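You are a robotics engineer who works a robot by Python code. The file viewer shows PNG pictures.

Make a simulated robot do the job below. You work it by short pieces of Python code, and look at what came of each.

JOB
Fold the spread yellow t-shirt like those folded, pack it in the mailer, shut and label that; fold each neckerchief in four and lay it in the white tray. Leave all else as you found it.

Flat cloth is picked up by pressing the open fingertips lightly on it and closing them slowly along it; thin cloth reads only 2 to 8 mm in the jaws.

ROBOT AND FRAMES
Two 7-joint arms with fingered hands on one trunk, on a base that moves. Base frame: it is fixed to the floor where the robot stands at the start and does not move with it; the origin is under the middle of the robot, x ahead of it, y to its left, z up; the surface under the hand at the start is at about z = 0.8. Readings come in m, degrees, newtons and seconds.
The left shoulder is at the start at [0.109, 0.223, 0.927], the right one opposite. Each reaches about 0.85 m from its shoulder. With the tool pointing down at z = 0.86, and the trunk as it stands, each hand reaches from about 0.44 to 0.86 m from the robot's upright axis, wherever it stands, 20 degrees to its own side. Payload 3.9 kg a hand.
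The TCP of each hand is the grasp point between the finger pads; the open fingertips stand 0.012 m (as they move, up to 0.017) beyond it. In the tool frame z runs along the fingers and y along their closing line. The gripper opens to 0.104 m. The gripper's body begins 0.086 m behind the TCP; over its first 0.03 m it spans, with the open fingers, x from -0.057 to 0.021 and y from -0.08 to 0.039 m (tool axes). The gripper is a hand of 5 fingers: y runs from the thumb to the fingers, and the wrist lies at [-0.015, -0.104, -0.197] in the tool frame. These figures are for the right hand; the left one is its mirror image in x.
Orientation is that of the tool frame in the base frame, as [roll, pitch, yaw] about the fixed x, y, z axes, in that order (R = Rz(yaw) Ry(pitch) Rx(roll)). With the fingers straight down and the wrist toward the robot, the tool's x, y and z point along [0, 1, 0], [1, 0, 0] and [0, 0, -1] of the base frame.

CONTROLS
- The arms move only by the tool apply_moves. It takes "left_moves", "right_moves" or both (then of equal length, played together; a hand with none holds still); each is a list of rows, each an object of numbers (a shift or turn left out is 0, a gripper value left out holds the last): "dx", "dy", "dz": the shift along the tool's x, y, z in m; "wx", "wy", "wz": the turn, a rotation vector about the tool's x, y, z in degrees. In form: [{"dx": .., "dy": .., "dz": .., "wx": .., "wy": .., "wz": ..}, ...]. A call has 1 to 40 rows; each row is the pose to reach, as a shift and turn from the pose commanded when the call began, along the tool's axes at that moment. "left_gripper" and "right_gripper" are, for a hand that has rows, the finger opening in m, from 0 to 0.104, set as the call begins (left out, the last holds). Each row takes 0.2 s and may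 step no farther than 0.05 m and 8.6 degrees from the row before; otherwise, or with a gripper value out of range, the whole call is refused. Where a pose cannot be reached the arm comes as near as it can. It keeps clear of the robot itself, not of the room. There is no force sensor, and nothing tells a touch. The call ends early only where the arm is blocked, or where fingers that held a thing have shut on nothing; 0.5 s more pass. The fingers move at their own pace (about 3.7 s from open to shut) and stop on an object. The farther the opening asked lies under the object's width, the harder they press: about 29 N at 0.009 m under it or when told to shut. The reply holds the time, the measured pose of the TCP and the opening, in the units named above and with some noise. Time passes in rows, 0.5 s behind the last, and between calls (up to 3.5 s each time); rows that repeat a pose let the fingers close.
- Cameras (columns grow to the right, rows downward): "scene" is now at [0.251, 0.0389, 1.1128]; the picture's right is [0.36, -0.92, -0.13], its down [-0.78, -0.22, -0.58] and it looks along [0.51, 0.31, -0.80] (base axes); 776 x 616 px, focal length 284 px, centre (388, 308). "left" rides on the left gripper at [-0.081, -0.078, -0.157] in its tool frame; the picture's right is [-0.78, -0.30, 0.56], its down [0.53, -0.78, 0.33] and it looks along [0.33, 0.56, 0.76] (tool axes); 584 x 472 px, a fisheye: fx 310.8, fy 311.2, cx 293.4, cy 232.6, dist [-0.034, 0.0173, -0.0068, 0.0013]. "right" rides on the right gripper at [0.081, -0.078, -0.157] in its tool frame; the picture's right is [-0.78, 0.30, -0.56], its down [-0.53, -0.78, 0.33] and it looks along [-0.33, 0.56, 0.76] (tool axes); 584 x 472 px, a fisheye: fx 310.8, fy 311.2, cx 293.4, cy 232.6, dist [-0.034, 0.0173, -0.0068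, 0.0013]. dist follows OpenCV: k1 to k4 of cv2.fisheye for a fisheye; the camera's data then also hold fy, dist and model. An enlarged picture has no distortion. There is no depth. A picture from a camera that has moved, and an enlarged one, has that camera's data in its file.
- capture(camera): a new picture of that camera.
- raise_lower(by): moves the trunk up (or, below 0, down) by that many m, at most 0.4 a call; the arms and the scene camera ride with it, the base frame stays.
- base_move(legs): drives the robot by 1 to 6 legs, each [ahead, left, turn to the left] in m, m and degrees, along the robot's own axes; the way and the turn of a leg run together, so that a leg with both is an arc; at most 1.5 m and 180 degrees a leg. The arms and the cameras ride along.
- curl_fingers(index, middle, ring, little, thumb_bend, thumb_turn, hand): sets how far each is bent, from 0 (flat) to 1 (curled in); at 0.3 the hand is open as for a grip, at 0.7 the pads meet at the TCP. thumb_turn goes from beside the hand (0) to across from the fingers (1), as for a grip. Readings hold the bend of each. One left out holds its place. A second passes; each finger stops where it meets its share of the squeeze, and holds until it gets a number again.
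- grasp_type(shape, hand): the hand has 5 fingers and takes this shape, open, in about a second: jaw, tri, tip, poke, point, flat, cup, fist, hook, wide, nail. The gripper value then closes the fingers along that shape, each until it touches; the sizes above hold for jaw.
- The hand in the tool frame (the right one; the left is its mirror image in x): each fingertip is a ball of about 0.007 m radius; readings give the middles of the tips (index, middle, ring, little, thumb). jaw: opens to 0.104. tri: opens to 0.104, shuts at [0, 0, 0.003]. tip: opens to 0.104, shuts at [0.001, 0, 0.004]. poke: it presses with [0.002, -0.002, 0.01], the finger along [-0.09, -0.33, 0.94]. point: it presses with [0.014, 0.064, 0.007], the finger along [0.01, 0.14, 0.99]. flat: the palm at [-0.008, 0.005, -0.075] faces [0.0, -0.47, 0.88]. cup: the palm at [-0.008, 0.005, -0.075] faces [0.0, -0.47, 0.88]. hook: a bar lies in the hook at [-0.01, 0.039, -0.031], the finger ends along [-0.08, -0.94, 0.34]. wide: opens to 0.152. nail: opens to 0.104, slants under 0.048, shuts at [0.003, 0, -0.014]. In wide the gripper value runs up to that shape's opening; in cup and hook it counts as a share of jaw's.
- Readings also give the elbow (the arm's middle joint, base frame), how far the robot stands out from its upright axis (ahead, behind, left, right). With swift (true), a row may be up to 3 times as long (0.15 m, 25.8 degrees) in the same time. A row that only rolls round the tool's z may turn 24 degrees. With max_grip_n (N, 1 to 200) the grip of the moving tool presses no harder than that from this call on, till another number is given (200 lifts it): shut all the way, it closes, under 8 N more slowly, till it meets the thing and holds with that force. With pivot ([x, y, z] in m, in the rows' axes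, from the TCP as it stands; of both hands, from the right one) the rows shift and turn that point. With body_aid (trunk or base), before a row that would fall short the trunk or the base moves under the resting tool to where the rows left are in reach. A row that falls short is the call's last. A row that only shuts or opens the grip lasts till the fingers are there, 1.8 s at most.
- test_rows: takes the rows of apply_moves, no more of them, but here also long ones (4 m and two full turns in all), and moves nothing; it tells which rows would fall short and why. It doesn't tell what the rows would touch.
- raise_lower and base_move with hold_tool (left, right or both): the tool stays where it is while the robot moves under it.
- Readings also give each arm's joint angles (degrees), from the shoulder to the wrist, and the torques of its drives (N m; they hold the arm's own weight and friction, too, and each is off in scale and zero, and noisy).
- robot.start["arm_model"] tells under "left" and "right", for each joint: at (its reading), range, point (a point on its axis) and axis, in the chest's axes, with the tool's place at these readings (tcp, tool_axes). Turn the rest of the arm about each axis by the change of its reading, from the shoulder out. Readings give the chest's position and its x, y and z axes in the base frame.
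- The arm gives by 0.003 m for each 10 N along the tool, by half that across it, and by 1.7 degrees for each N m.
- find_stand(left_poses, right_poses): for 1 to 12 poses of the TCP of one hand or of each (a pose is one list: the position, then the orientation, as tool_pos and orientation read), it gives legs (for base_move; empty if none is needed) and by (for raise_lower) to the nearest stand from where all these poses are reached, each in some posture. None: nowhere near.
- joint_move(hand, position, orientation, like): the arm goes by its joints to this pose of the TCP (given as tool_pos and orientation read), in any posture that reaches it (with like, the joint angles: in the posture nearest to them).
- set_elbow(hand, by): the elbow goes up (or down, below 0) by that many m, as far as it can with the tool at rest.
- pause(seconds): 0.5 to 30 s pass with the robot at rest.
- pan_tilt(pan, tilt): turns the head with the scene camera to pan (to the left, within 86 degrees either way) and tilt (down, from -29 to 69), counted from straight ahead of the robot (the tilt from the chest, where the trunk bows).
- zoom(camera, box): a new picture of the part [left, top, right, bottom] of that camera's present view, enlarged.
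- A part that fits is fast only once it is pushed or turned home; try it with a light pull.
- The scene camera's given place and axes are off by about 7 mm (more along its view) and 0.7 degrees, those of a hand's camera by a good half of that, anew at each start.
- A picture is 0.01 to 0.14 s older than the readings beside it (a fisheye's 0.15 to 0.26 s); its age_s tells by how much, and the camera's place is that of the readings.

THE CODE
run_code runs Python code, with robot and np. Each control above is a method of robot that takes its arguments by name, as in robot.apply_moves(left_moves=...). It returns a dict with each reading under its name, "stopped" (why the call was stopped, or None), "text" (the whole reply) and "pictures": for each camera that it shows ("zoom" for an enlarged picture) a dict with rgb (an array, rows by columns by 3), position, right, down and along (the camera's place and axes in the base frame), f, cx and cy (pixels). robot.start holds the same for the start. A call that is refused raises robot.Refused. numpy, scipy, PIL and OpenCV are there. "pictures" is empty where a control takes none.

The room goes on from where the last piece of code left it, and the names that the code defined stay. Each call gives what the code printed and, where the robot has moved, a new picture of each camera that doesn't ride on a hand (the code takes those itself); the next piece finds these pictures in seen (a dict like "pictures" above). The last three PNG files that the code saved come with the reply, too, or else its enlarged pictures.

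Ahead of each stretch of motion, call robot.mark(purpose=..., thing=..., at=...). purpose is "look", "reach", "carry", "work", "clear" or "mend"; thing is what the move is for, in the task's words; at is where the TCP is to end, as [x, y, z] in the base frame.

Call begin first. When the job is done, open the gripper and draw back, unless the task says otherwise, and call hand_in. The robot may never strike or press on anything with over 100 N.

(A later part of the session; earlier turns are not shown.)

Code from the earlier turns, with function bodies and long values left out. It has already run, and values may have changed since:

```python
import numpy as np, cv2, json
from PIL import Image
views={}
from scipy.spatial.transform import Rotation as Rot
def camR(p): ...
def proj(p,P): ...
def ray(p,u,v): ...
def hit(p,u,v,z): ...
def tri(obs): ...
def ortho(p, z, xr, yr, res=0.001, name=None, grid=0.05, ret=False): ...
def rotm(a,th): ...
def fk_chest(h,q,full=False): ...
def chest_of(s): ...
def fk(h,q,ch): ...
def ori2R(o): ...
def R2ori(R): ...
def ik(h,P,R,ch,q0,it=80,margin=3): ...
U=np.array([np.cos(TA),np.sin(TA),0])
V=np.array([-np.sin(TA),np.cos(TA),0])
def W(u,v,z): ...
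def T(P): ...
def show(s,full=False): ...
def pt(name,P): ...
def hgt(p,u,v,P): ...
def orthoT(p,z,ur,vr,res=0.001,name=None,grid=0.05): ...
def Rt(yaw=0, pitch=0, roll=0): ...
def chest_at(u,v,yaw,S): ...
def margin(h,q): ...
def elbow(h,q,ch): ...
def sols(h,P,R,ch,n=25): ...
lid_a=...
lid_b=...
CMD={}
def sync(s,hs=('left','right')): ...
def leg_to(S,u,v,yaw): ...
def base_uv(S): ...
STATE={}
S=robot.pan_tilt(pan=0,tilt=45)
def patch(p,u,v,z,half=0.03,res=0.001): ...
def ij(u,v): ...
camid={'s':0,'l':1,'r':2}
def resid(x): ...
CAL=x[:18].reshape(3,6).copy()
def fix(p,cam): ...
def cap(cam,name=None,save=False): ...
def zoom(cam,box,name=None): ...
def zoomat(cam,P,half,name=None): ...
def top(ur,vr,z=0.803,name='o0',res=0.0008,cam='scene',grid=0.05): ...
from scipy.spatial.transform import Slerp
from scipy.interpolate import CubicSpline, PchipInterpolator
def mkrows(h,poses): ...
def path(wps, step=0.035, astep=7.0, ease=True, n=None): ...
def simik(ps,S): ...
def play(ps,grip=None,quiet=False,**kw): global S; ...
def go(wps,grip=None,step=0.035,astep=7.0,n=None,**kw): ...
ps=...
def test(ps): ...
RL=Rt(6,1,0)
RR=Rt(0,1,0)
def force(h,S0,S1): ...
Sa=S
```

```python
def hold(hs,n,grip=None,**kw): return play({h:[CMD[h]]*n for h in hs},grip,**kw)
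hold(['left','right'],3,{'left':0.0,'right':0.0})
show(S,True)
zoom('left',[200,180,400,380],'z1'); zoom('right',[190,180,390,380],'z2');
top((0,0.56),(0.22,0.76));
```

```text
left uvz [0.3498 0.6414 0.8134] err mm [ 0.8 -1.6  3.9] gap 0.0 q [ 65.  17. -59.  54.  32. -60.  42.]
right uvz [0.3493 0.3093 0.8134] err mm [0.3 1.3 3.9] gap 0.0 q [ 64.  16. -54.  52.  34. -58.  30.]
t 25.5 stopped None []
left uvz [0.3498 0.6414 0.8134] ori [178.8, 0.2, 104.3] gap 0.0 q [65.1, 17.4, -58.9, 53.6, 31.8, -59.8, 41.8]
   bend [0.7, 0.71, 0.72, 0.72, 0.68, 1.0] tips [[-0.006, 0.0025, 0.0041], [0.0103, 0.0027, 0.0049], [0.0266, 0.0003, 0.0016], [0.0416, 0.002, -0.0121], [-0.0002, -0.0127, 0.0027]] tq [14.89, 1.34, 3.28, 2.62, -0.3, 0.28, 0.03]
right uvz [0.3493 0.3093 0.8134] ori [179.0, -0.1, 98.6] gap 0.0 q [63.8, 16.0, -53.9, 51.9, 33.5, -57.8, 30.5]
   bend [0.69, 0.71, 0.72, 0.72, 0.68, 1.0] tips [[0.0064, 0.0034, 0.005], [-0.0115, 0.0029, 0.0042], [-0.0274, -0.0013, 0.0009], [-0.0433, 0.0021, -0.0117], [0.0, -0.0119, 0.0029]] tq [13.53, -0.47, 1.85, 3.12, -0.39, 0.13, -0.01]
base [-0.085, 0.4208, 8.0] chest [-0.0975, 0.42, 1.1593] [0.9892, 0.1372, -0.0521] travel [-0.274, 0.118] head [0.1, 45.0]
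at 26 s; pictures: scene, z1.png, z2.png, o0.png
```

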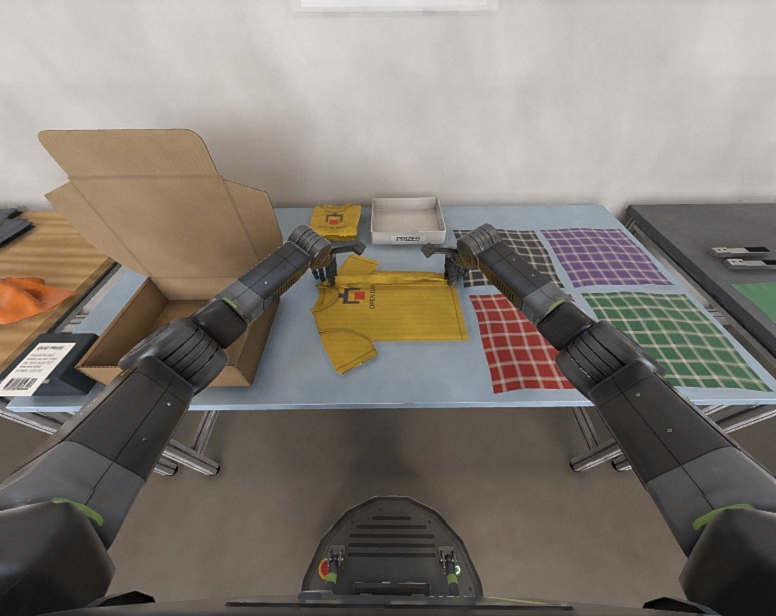

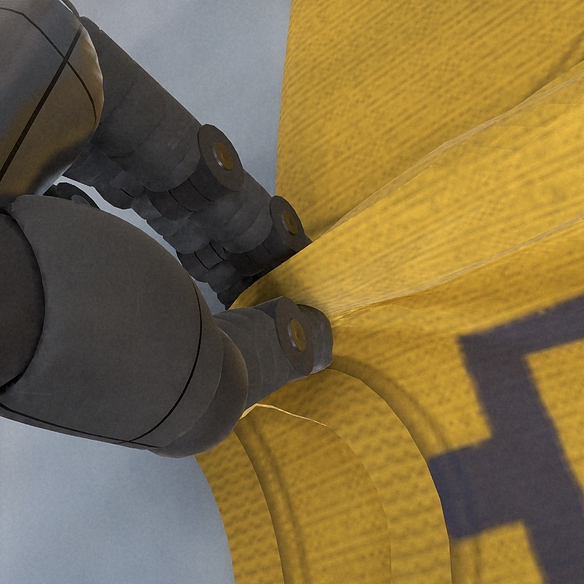

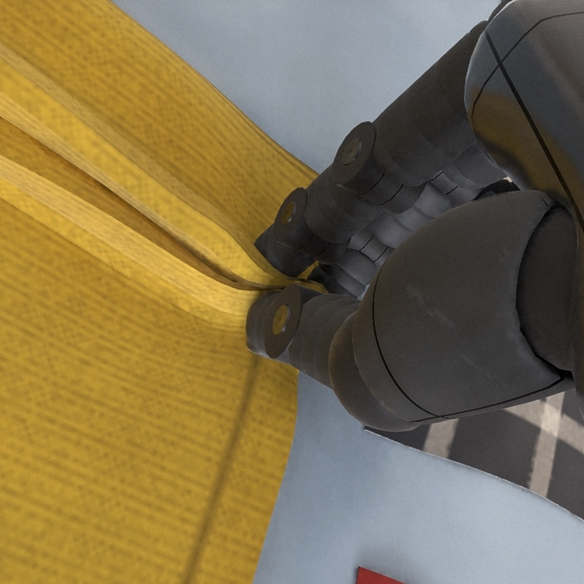

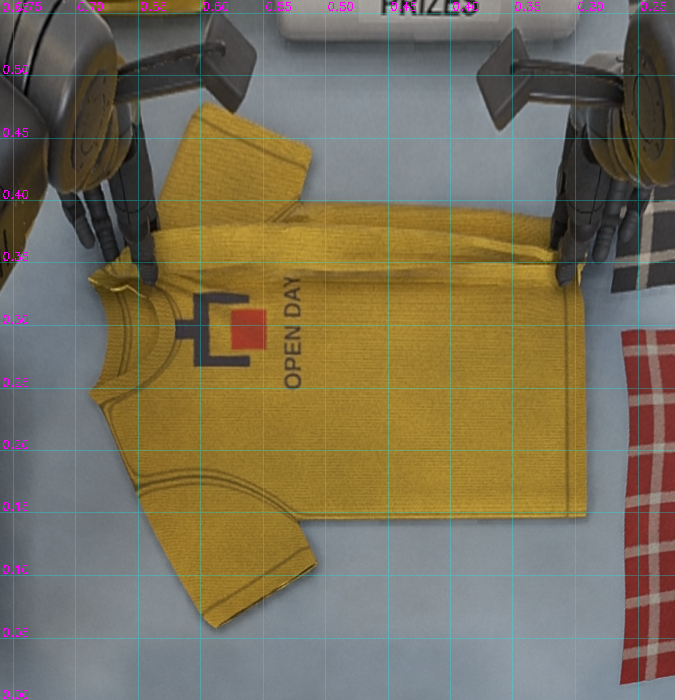

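```python
robot.mark(purpose="work", thing="spread yellow t-shirt", at=W(0.39,0.625,1.14).tolist())
go({'left':[(W(0.345,0.635,0.93),Rt(4,10,0))],'right':[(W(0.345,0.300,0.93),Rt(0,10,0))]},step=0.022)
show(S,True)
cap('left','z1',True); cap('right','z2',True); zoom('scene',[280,200,500,400],'z3');
```

```text
left uvz [0.3447 0.6347 0.9301] err mm [-0.3 -0.3  0.1] gap 0.0 q [ 69.  24. -57.  73.  30. -70.  46.]
right uvz [0.3428 0.3005 0.9308] err mm [-2.2  0.5  0.8] gap 0.0 q [ 67.  25. -52.  73.  31. -67.  37.]
t 28.1 stopped None []
left uvz [0.3447 0.6347 0.9301] ori [170.1, 0.2, 102.6] gap 0.0 q [69.4, 24.3, -57.3, 73.3, 29.5, -69.5, 46.3]
   bend [0.7, 0.71, 0.72, 0.72, 0.68, 1.0] tips [[-0.0065, 0.0019, 0.0039], [0.0103, 0.0027, 0.0049], [0.0266, 0.0003, 0.0016], [0.0416, 0.002, -0.0121], [0.0002, -0.0113, 0.0031]] tq [17.68, 0.72, 5.74, 3.35, -0.67, 0.63, 0.04]
right uvz [0.3428 0.3005 0.9308] ori [169.9, -0.1, 98.4] gap 0.0 q [66.8, 24.8, -51.9, 73.4, 31.2, -67.3, 37.2]
   bend [0.69, 0.71, 0.72, 0.72, 0.69, 1.0] tips [[0.0061, 0.0042, 0.0044], [-0.0115, 0.0029, 0.0042], [-0.0274, -0.0013, 0.0009], [-0.0433, 0.0021, -0.0117], [0.0002, -0.0113, 0.0036]] tq [16.28, -0.04, 4.57, 3.8, -0.84, 0.64, 0.06]
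base [-0.085, 0.4208, 8.0] chest [-0.0957, 0.4201, 1.159] [0.9891, 0.1372, -0.0539] travel [-0.274, 0.118] head [0.1, 45.0]
at 28 s; pictures: scene, z1.png, z2.png, z3.png
```

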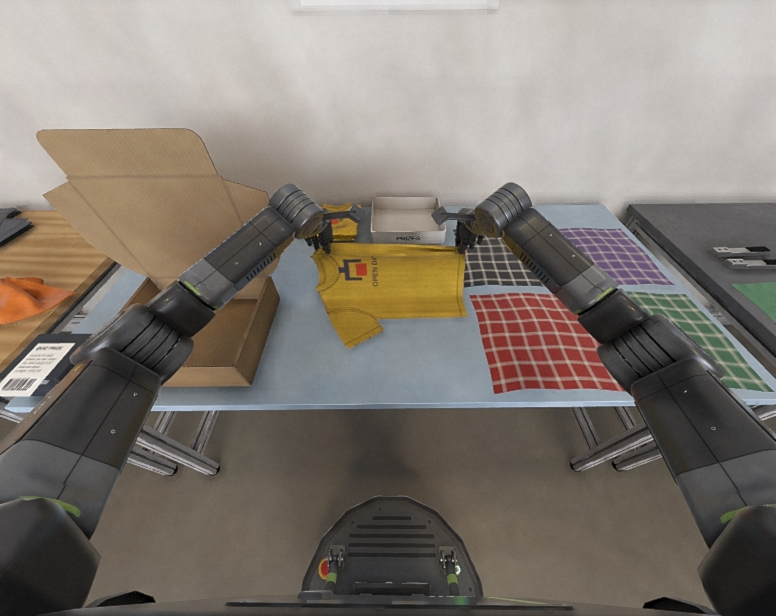

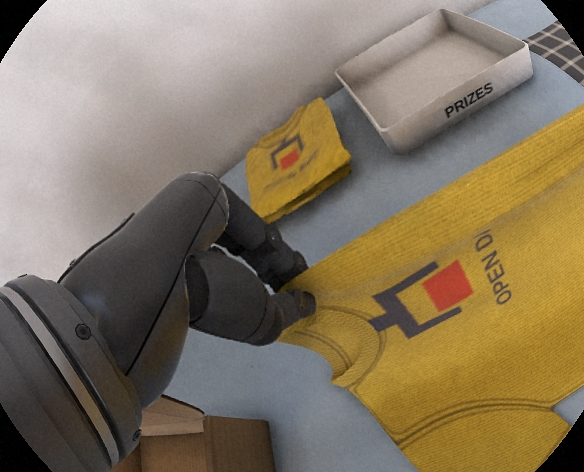

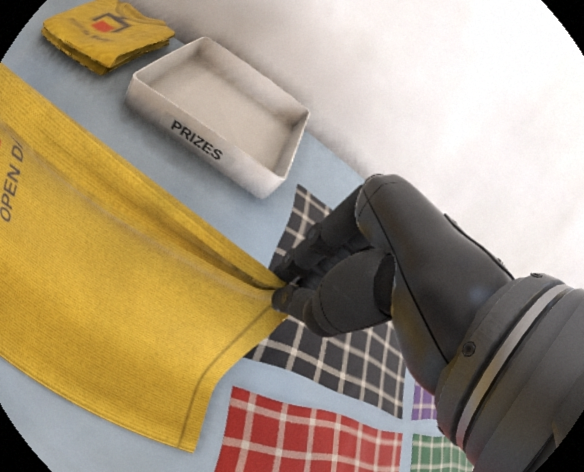

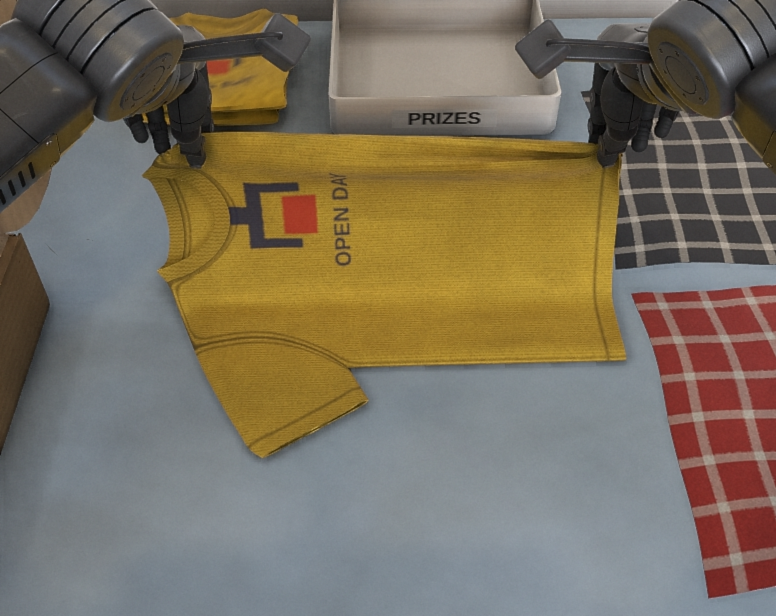

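```python
go({'left':[(W(0.365,0.628,1.04),Rt(0,24,0)),(W(0.42,0.628,1.115),Rt(0,35,0))],'right':[(W(0.365,0.292,1.04),Rt(0,24,0)),(W(0.42,0.292,1.115),Rt(0,35,0))]},step=0.025)
cap('left','z1',True); cap('right','z2',True); zoom('scene',[280,140,500,330],'z3');
```

```text
left uvz [0.4199 0.6279 1.1149] err mm [-0.1 -0.1 -0.1] gap 0.0 q [ 81.  22. -54.  68.  21. -56.  43.]
right uvz [0.4187 0.2933 1.1155] err mm [-1.3  1.3  0.5] gap 0.0 q [ 78.  22. -48.  68.  21. -55.  37.]
at 32 s; pictures: scene, z1.png, z2.png, z3.png
```

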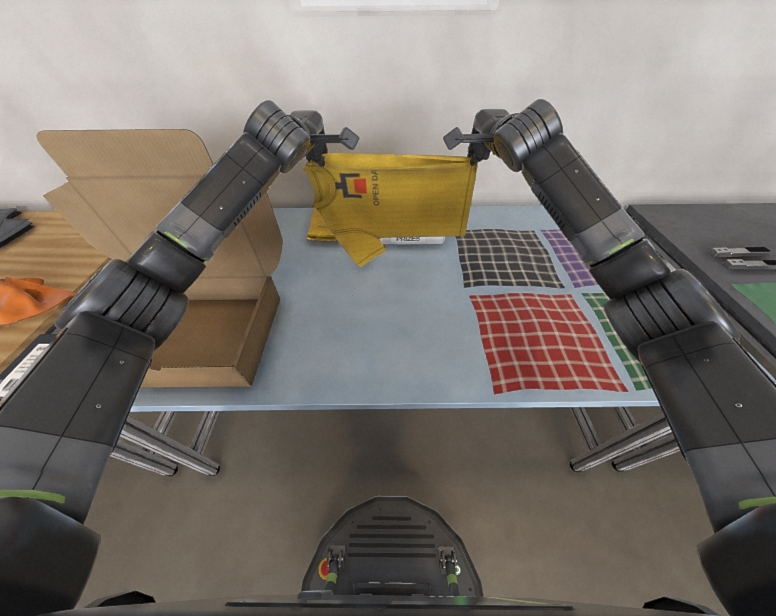

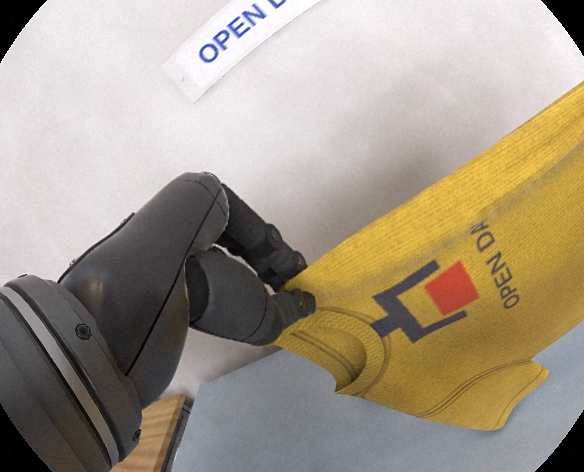

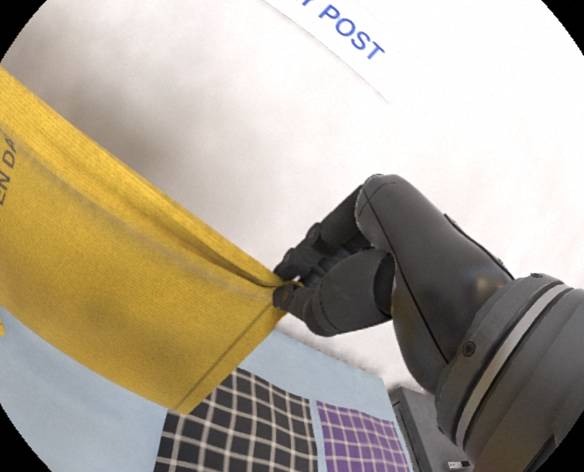

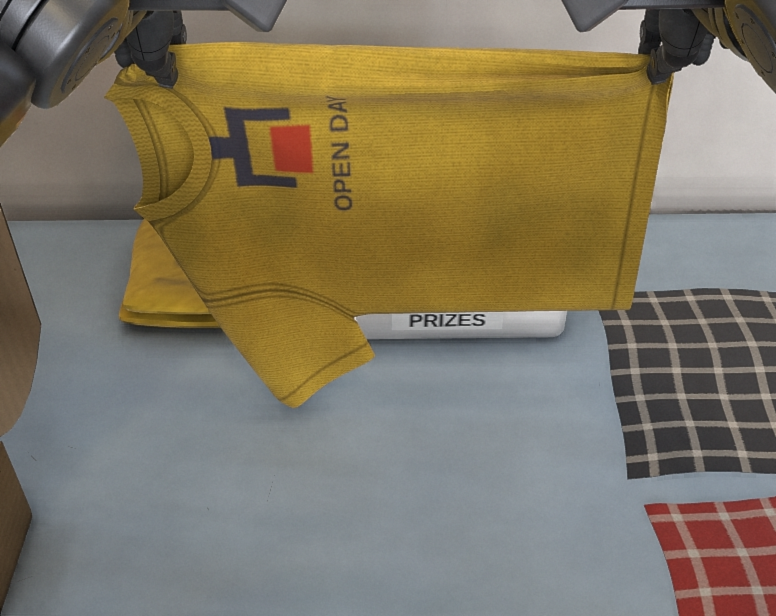

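```python
robot.mark(purpose="work", thing="spread yellow t-shirt", at=W(0.10,0.642,0.823).tolist())
wl=[(W(0.35,0.632,1.065),Rt(0,34,0)),(W(0.22,0.640,0.935),Rt(0,30,0)),(W(0.10,0.642,0.823),Rt(0,25,0))]
wr=[(P-0.336*V,R) for P,R in wl]
go({'left':wl,'right':wr},step=0.025)
cap('left','z1',True); cap('right','z2',True); top((0,0.56),(0.22,0.76));
```

```text
left uvz [0.1005 0.6419 0.8233] err mm [ 0.5 -0.1  0.3] gap 0.0 q [ 32.  49. -65. 127. -14. -73.  78.]
right uvz [0.0982 0.3075 0.824 ] err mm [-1.8  1.5  1. ] gap 0.0 q [ 26.  47. -58. 127. -14. -70.  72.]
at 37 s; pictures: scene, z1.png, z2.png, o0.png
```

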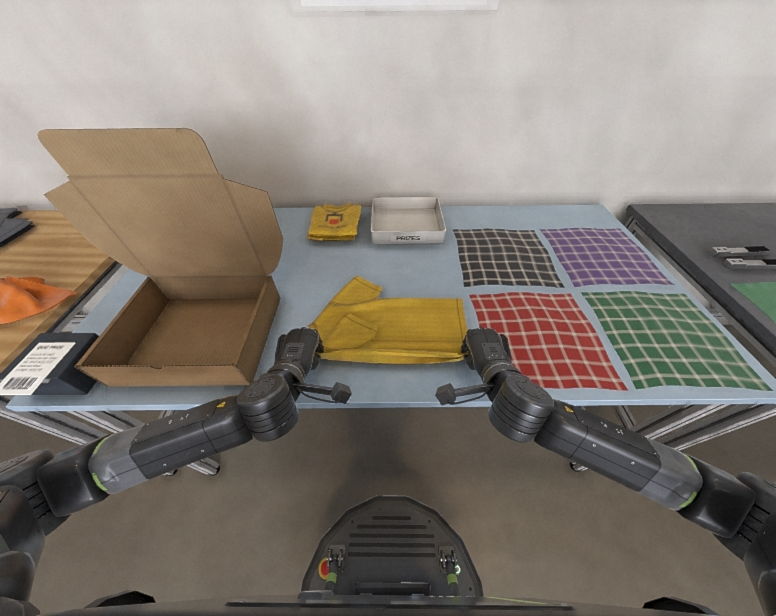

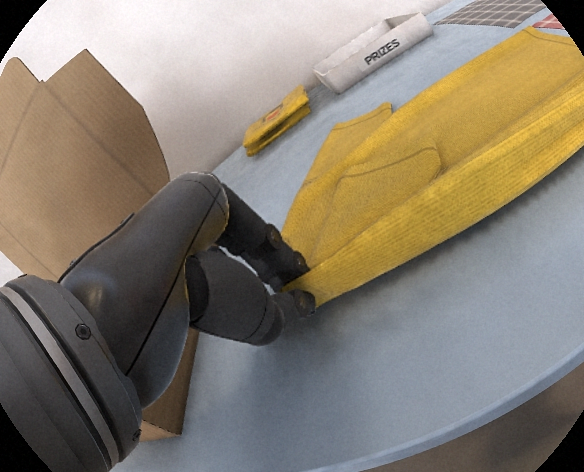

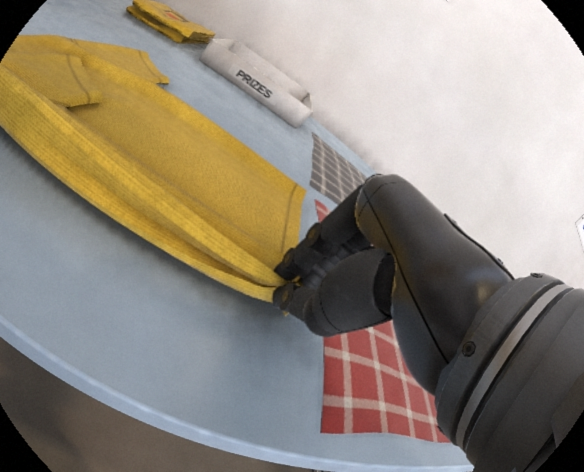

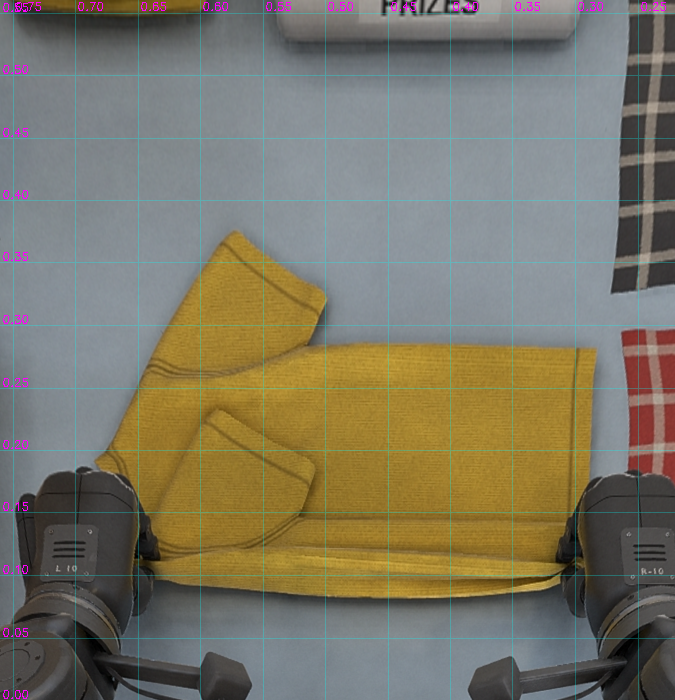

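```python
zoom('left',[270,40,560,300],'z1'); zoom('right',[80,40,340,300],'z2'); zoom('scene',[300,265,480,375],'z3');
```

```text
at 37 s; pictures: z1.png, z2.png, z3.png
```

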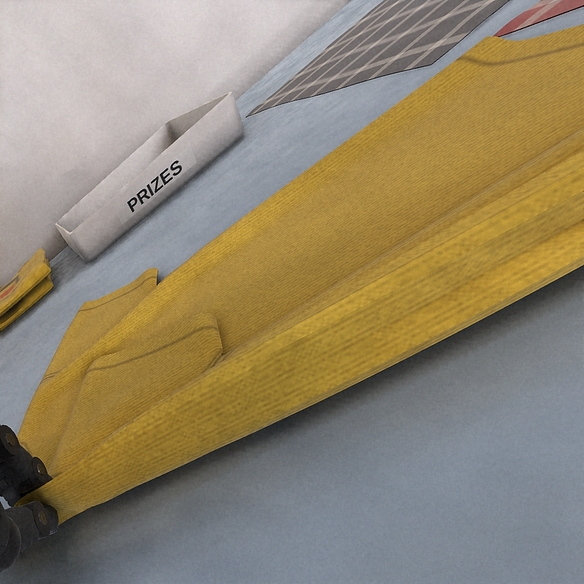

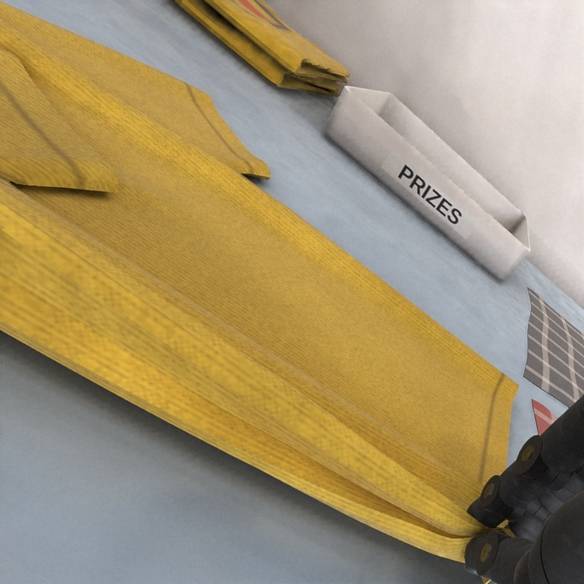

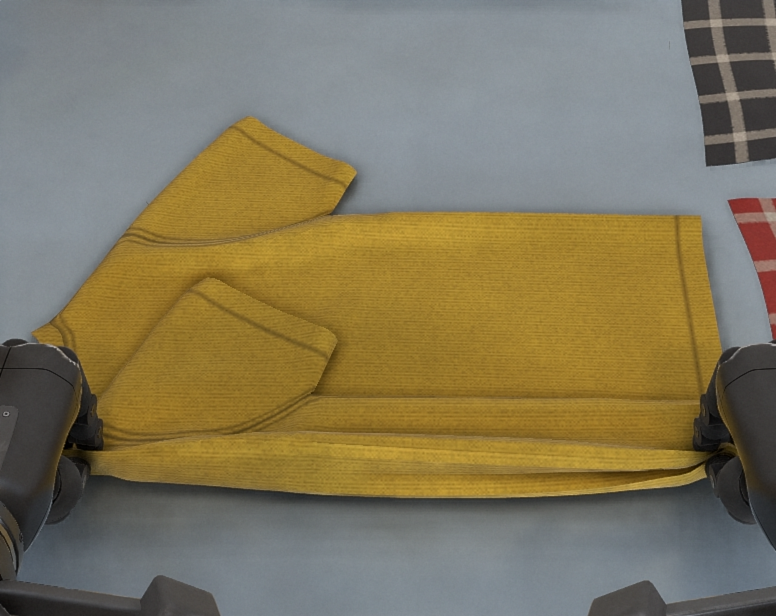

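```python
wl=[(W(0.068,0.642,0.820),Rt(0,20,0))]
wr=[(P-0.336*V,R) for P,R in wl]
go({'left':wl,'right':wr},step=0.012)
zoom('right',[80,40,340,300],'z2'); top((-0.02,0.45),(0.22,0.76));
```

```text
left uvz [0.0677 0.6415 0.8203] err mm [-0.3 -0.5  0.3] gap 0.0 q [ 31.  50. -65. 132.  -9. -78.  77.]
right uvz [0.0654 0.3072 0.8212] err mm [-2.6  1.2  1.2] gap 0.0 q [ 25.  48. -57. 132.  -9. -75.  71.]
at 38 s; pictures: scene, z2.png, o0.png
```

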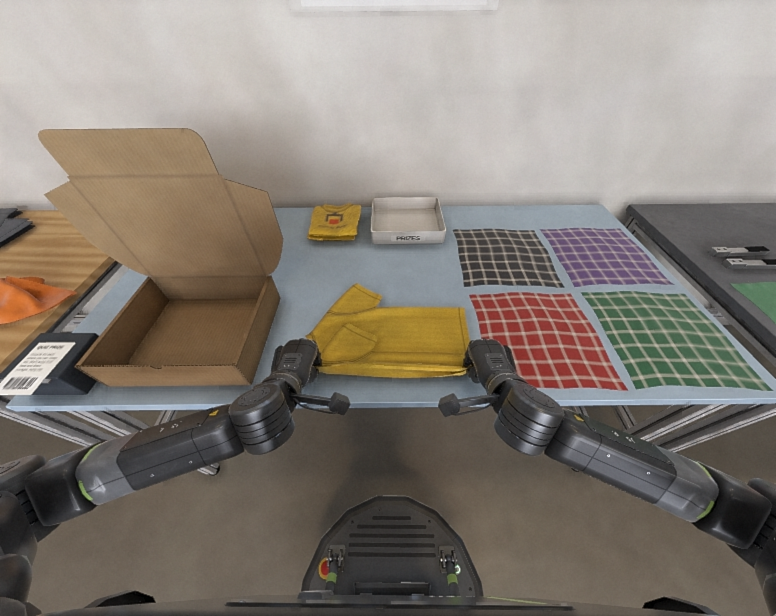

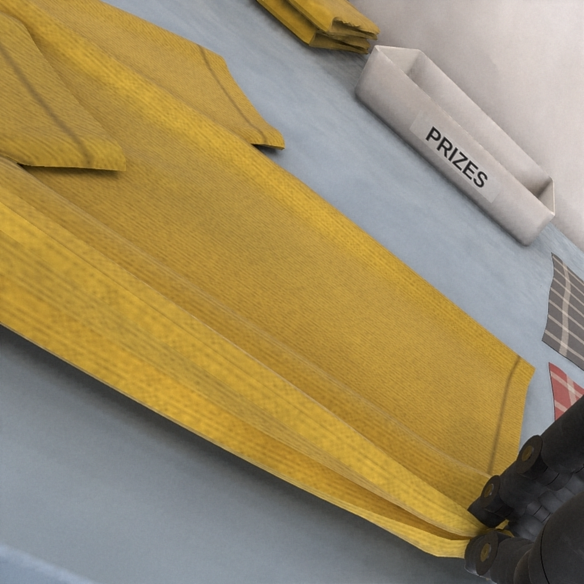

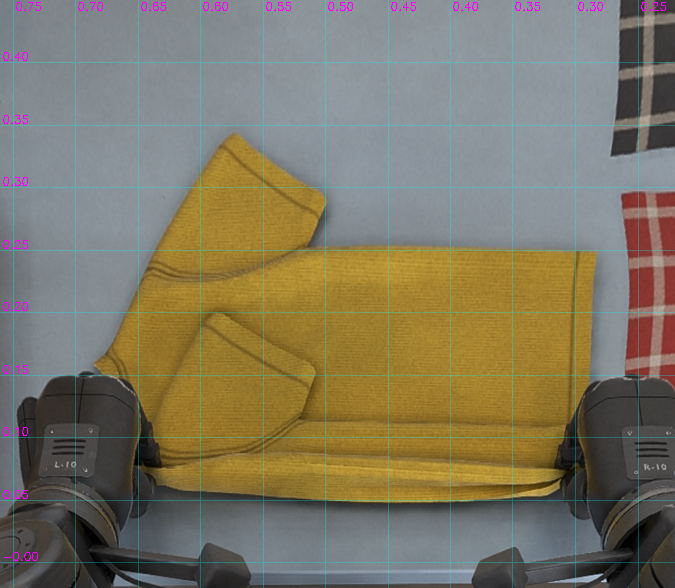

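```python
robot.mark(purpose="clear", thing="spread yellow t-shirt", at=W(0.06,0.642,0.87).tolist())
hold(['left','right'],1,{'left':0.04,'right':0.04})
robot.mark(purpose="reach", thing="spread yellow t-shirt", at=W(0.31,0.585,0.88).tolist())
go({'left':[(W(0.062,0.645,0.865),Rt(0,18,0)),(W(0.18,0.62,0.91),Rt(0,8,0)),(W(0.305,0.585,0.885),Rt(0,1,0))],
    'right':[(W(0.062,0.303,0.865),Rt(0,18,0)),(W(0.15,0.30,0.91),Rt(0,8,0)),(W(0.235,0.30,0.885),Rt(0,1,0))]})
cap('left','z1',True); cap('right','z2',True); top((-0.02,0.45),(0.22,0.76));
```

```text
left uvz [0.0677 0.6413 0.8215] err mm [-0.3 -0.7  1.5] gap 0.0397 q [ 31.  50. -65. 132.  -9. -78.  76.]
right uvz [0.066  0.3073 0.8216] err mm [-2.   1.3  1.6] gap 0.0397 q [ 25.  48. -57. 132.  -9. -75.  71.]
left uvz [0.3052 0.586  0.8858] err mm [0.2 1.  0.8] gap 0.0397 q [ 66.  20. -56.  73.  32. -75.  43.]
right uvz [0.2342 0.3005 0.8853] err mm [-0.8  0.5  0.3] gap 0.0397 q [ 56.  33. -50.  95.  33. -81.  44.]
at 43 s; pictures: scene, z1.png, z2.png, o0.png
```

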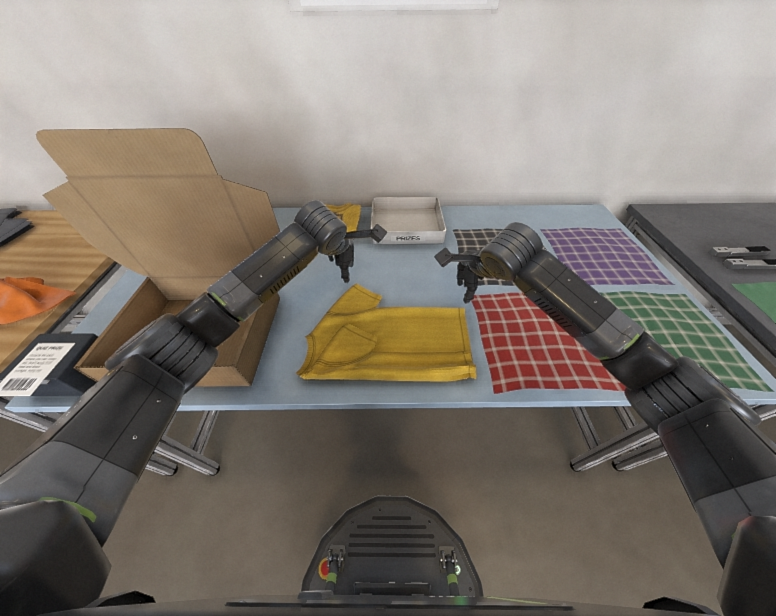

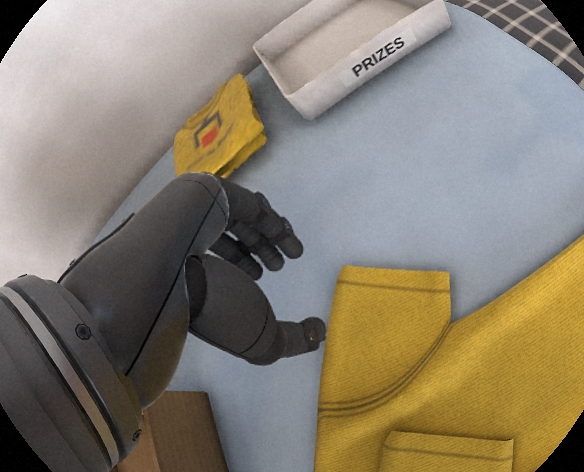

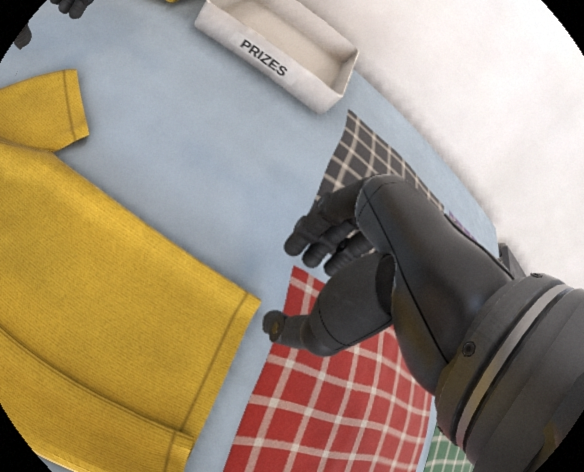

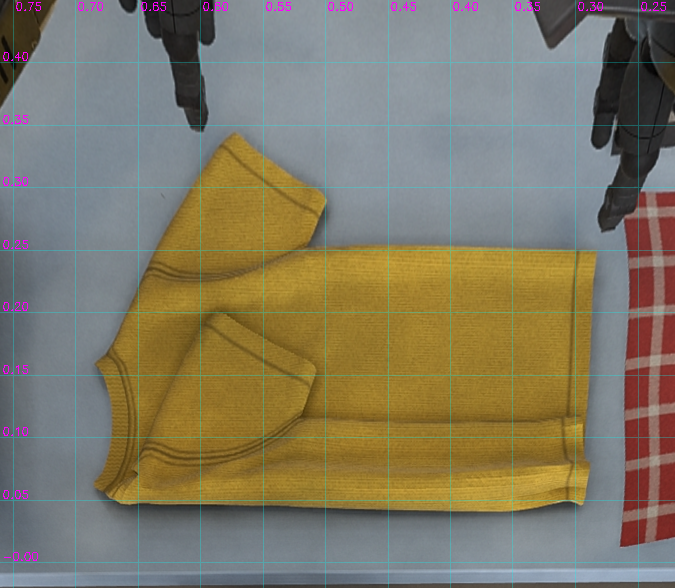

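```python
zoom('right',[90,260,300,470],'z1'); zoom('scene',[410,295,500,390],'z2'); zoom('scene',[285,280,400,390],'z3');
pr=cap('right'); ps_=cap('scene'); pl=cap('left')
print(T(tri([(pr,261,300),(ps_,464.5,307.5)])[0]), T(hit(pr,261,300,0.803)))
print(T(hit(pl,342,266,0.803)),T(hit(pl,450,272,0.803)),T(hit(pl,451,322,0.803)))
```

```text
[0.24213575 0.28609    0.81247448] [0.24600161 0.28207997 0.803     ]
[0.34157401 0.57638143 0.803     ] [0.286995   0.49871356 0.803     ] [0.25292133 0.51589522 0.803     ]
at 43 s; pictures: z1.png, z2.png, z3.png
```

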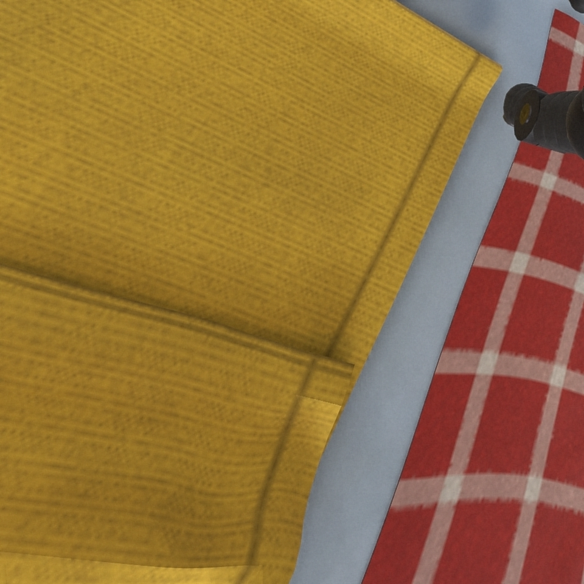

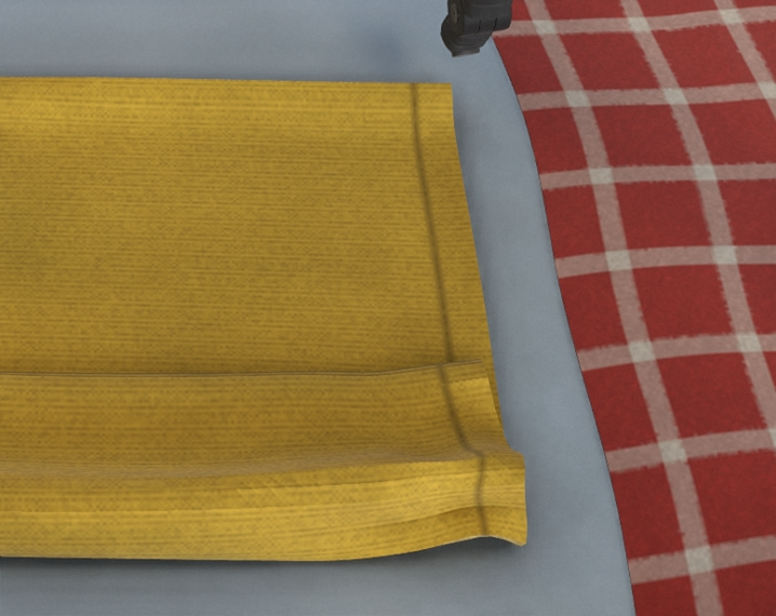

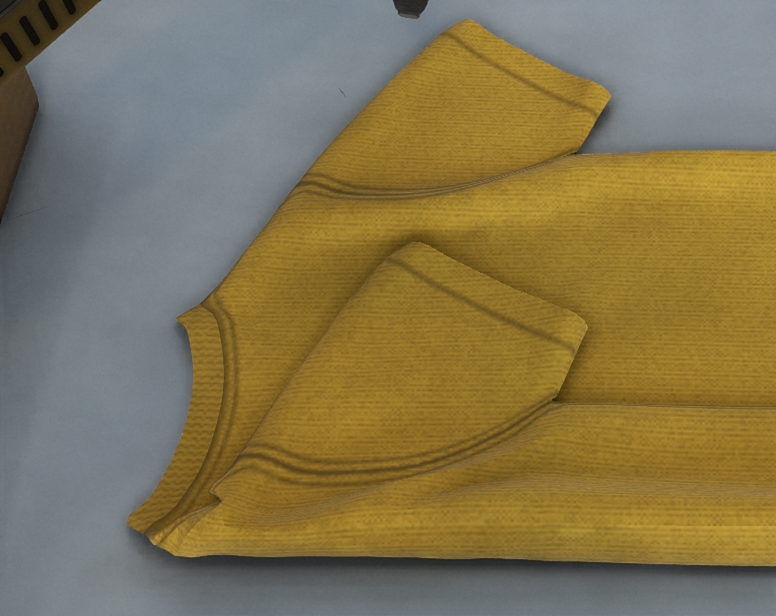

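```python
pa=zoom('scene',[300,195,370,250]); pb=views['tray_a']; 
orthoT(pa,0.835,(0.5,0.8),(0.53,0.83),0.0005,'o1'); 
orthoT(pb,0.835,(0.5,0.8),(0.53,0.83),0.0005,'o2');
robot.mark(purpose="reach", thing="spread yellow t-shirt", at=W(0.305,0.577,0.81).tolist())
go({'left':[(W(0.305,0.578,0.835),Rt(0,1,0)),(W(0.305,0.577,0.810),Rt(0,1,0))],'right':[(W(0.244,0.305,0.835),Rt(0,0,0)),(W(0.244,0.305,0.809),Rt(0,0,0))]},grip={'left':0.034,'right':0.032},step=0.018)
a=zoom('left',[200,180,400,380]); b=zoom('right',[190,180,390,380])
def pair(a,b,name='z1'): Image.fromarray(np.hstack([a['rgb'],b['rgb']])).save(name+'.png')
pair(a,b)
```

```text
left uvz [0.305  0.5774 0.8131] err mm [0.  0.4 3.1] gap 0.0338 q [ 61.  17. -59.  67.  28. -66.  45.]
right uvz [0.2427 0.3061 0.8127] err mm [-1.3  1.1  3.7] gap 0.0316 q [ 51.  30. -52.  87.  28. -72.  43.]
at 45 s; pictures: scene, o1.png, o2.png, z1.png
```

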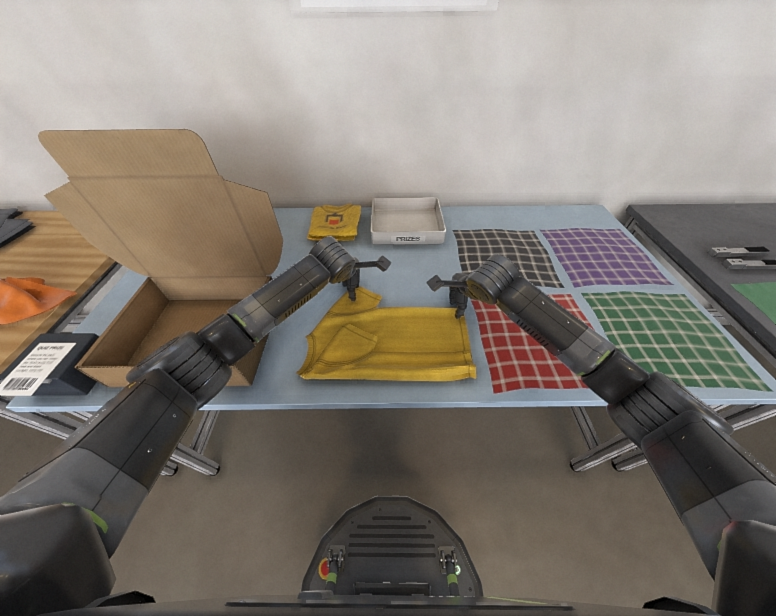

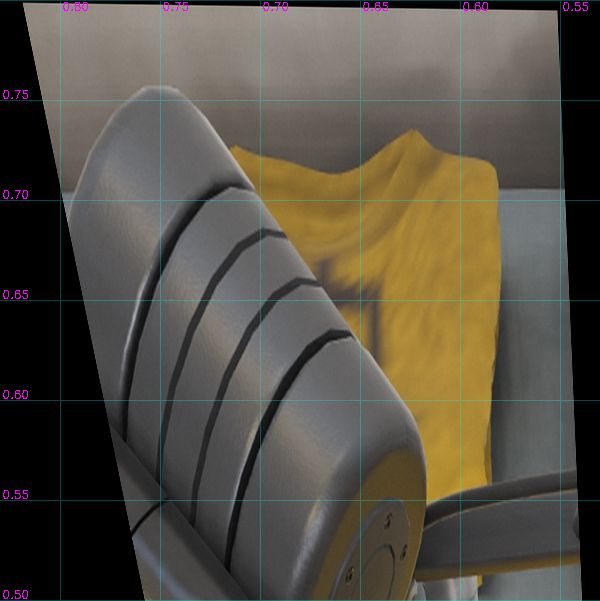

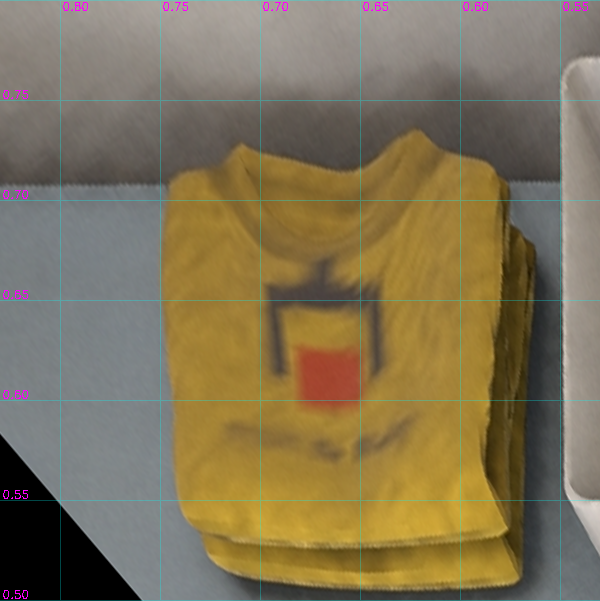

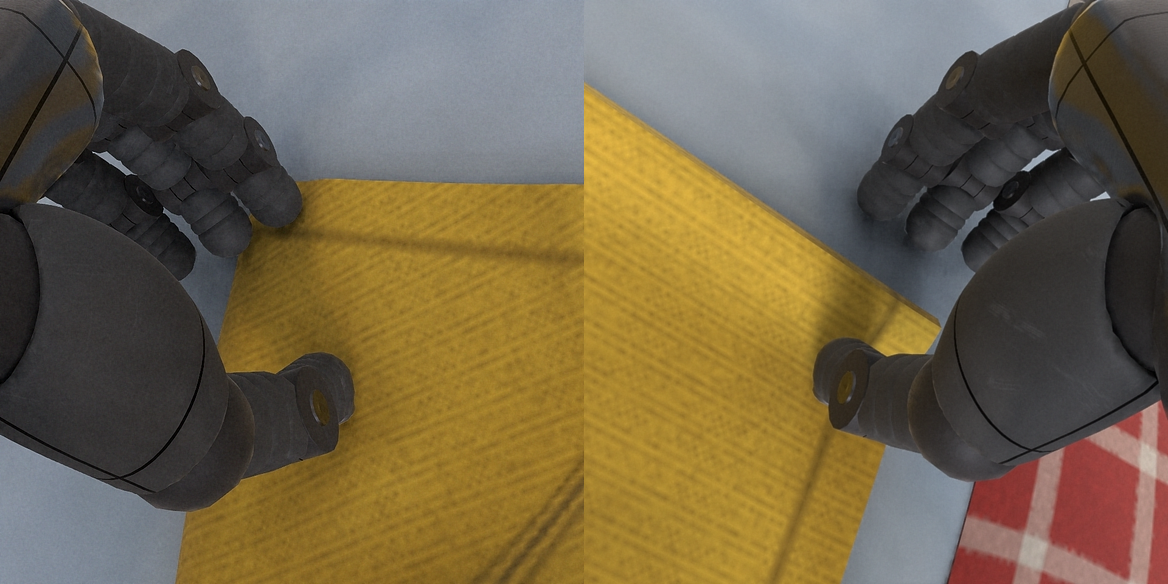

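```python
hold(['left','right'],2,{'left':0.0,'right':0.0})
def tips(name='z1'):
    a=zoom('left',[200,190,400,390]); b=zoom('right',[190,190,390,390]); pair(a,b,name)
tips(); top((-0.02,0.45),(0.22,0.76)); show(S,True)
```

```text
left uvz [0.3055 0.5776 0.8135] err mm [0.5 0.6 3.5] gap 0.0 q [ 61.  17. -59.  67.  28. -66.  45.]
right uvz [0.2438 0.3069 0.8129] err mm [-0.2  1.9  3.9] gap 0.0 q [ 51.  29. -52.  87.  28. -72.  43.]
t 46.9 stopped None []
left uvz [0.3055 0.5776 0.8135] ori [179.0, 0.2, 98.4] gap 0.0 q [61.0, 17.1, -59.4, 66.9, 28.3, -65.9, 45.3]
   bend [0.68, 0.71, 0.72, 0.72, 0.7, 1.0] tips [[-0.0072, 0.0047, 0.0047], [0.0109, 0.0011, 0.0041], [0.0283, -0.0005, 0.0001], [0.0431, 0.002, -0.0125], [-0.0002, -0.0081, 0.0042]] tq [13.88, -0.11, 3.6, 3.2, -0.22, 0.4, 0.08]
right uvz [0.2438 0.3069 0.8129] ori [179.8, -0.2, 98.5] gap 0.0 q [51.1, 29.4, -51.8, 86.7, 28.4, -71.5, 43.2]
   bend [0.71, 0.71, 0.72, 0.72, 0.7, 1.0] tips [[0.0073, 0.0, 0.0031], [-0.0107, 0.0031, 0.0034], [-0.0279, -0.0007, 0.0002], [-0.0419, 0.0022, -0.0119], [-0.0009, -0.0088, 0.0035]] tq [10.29, 0.42, 2.87, 2.76, -0.45, 0.15, -0.02]
base [-0.085, 0.4208, 8.0] chest [-0.0981, 0.4196, 1.1591] [0.9892, 0.1373, -0.0516] travel [-0.274, 0.118] head [0.1, 45.0]
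at 47 s; pictures: scene, z1.png, o0.png
```

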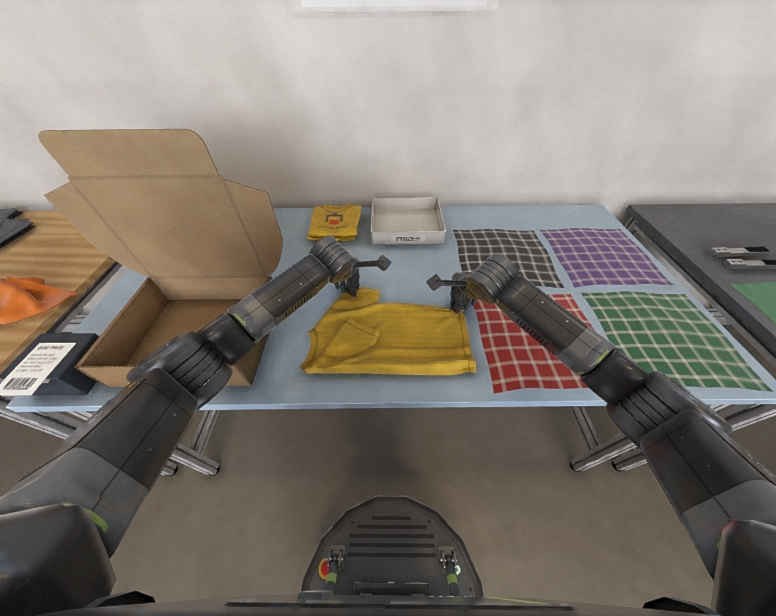

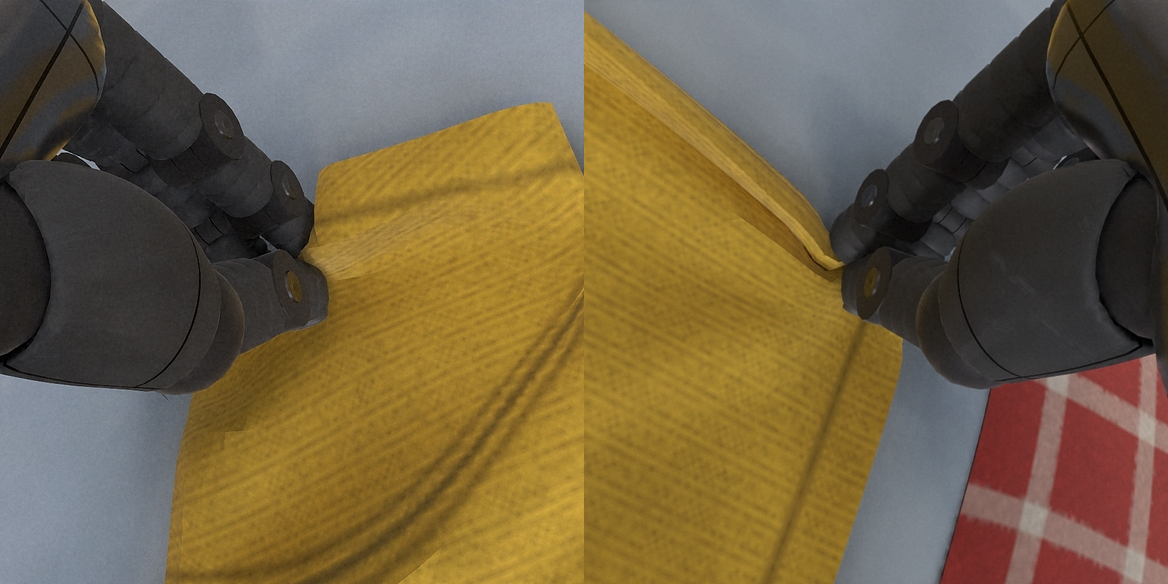

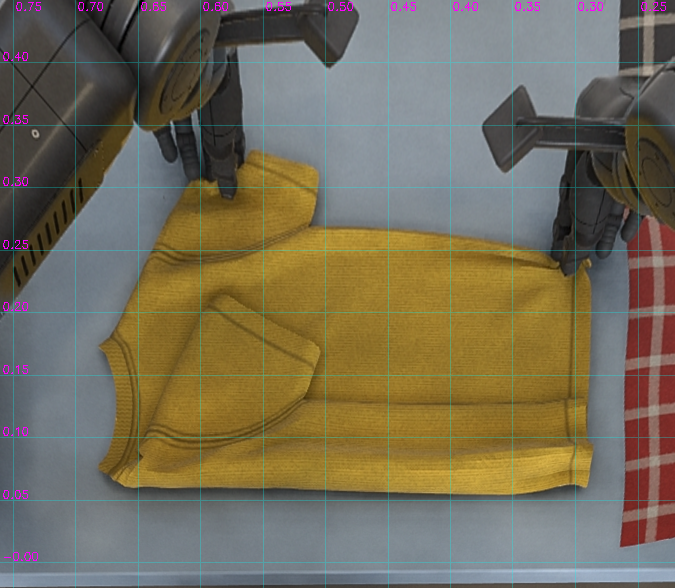

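```python
robot.mark(purpose="work", thing="spread yellow t-shirt", at=W(0.128,0.577,0.833).tolist())
def arc(h,u1,v1,z1,H,R1,n,z0=None):
    p0,R0=CMD[h]; a=T(p0); 
    if z0: a[2]=z0
    w=np.ones(n); w[0]=0.6; w[-1]=0.5; s=np.cumsum(w)/w.sum(); th=np.pi*s
    Rr=Slerp([0,1],Rot.from_matrix([R0,R1]))(np.clip(s,0,1)).as_matrix(); out=[]
    for t,R in zip(th,Rr):
        f=(1-np.cos(t))/2; out.append((W(a[0]+(u1-a[0])*f,a[1]+(v1-a[1])*f,a[2]+(z1-a[2])*f+H*np.sin(t)),R))
    return out
ps={'left':arc('left',0.128,0.579,0.834,0.078,Rt(0,30,0),14,0.813),'right':arc('right',0.185,0.305,0.828,0.026,Rt(0,33,0),14,0.813)}
simik(ps,S); play(ps)
tips(); top((-0.02,0.45),(0.22,0.76));
```

```text
left n 14 margin 21 err 0.0001 end q [ 37.  37. -70. 121. -20. -77.  78.] elbow [-0.16  0.88  0.94]
right n 14 margin 31 err 0.0001 end q [ 28.  39. -52. 112. -19. -58.  70.] elbow [-0.2   0.06  0.92]
left uvz [0.1278 0.5787 0.8349] err mm [-0.2 -0.3  0.9] gap 0.0 q [ 37.  37. -70. 121. -20. -78.  78.]
right uvz [0.1834 0.3057 0.8284] err mm [-1.6  0.7  0.4] gap 0.0 q [ 28.  40. -51. 113. -19. -58.  70.]
at 51 s; pictures: scene, z1.png, o0.png
```

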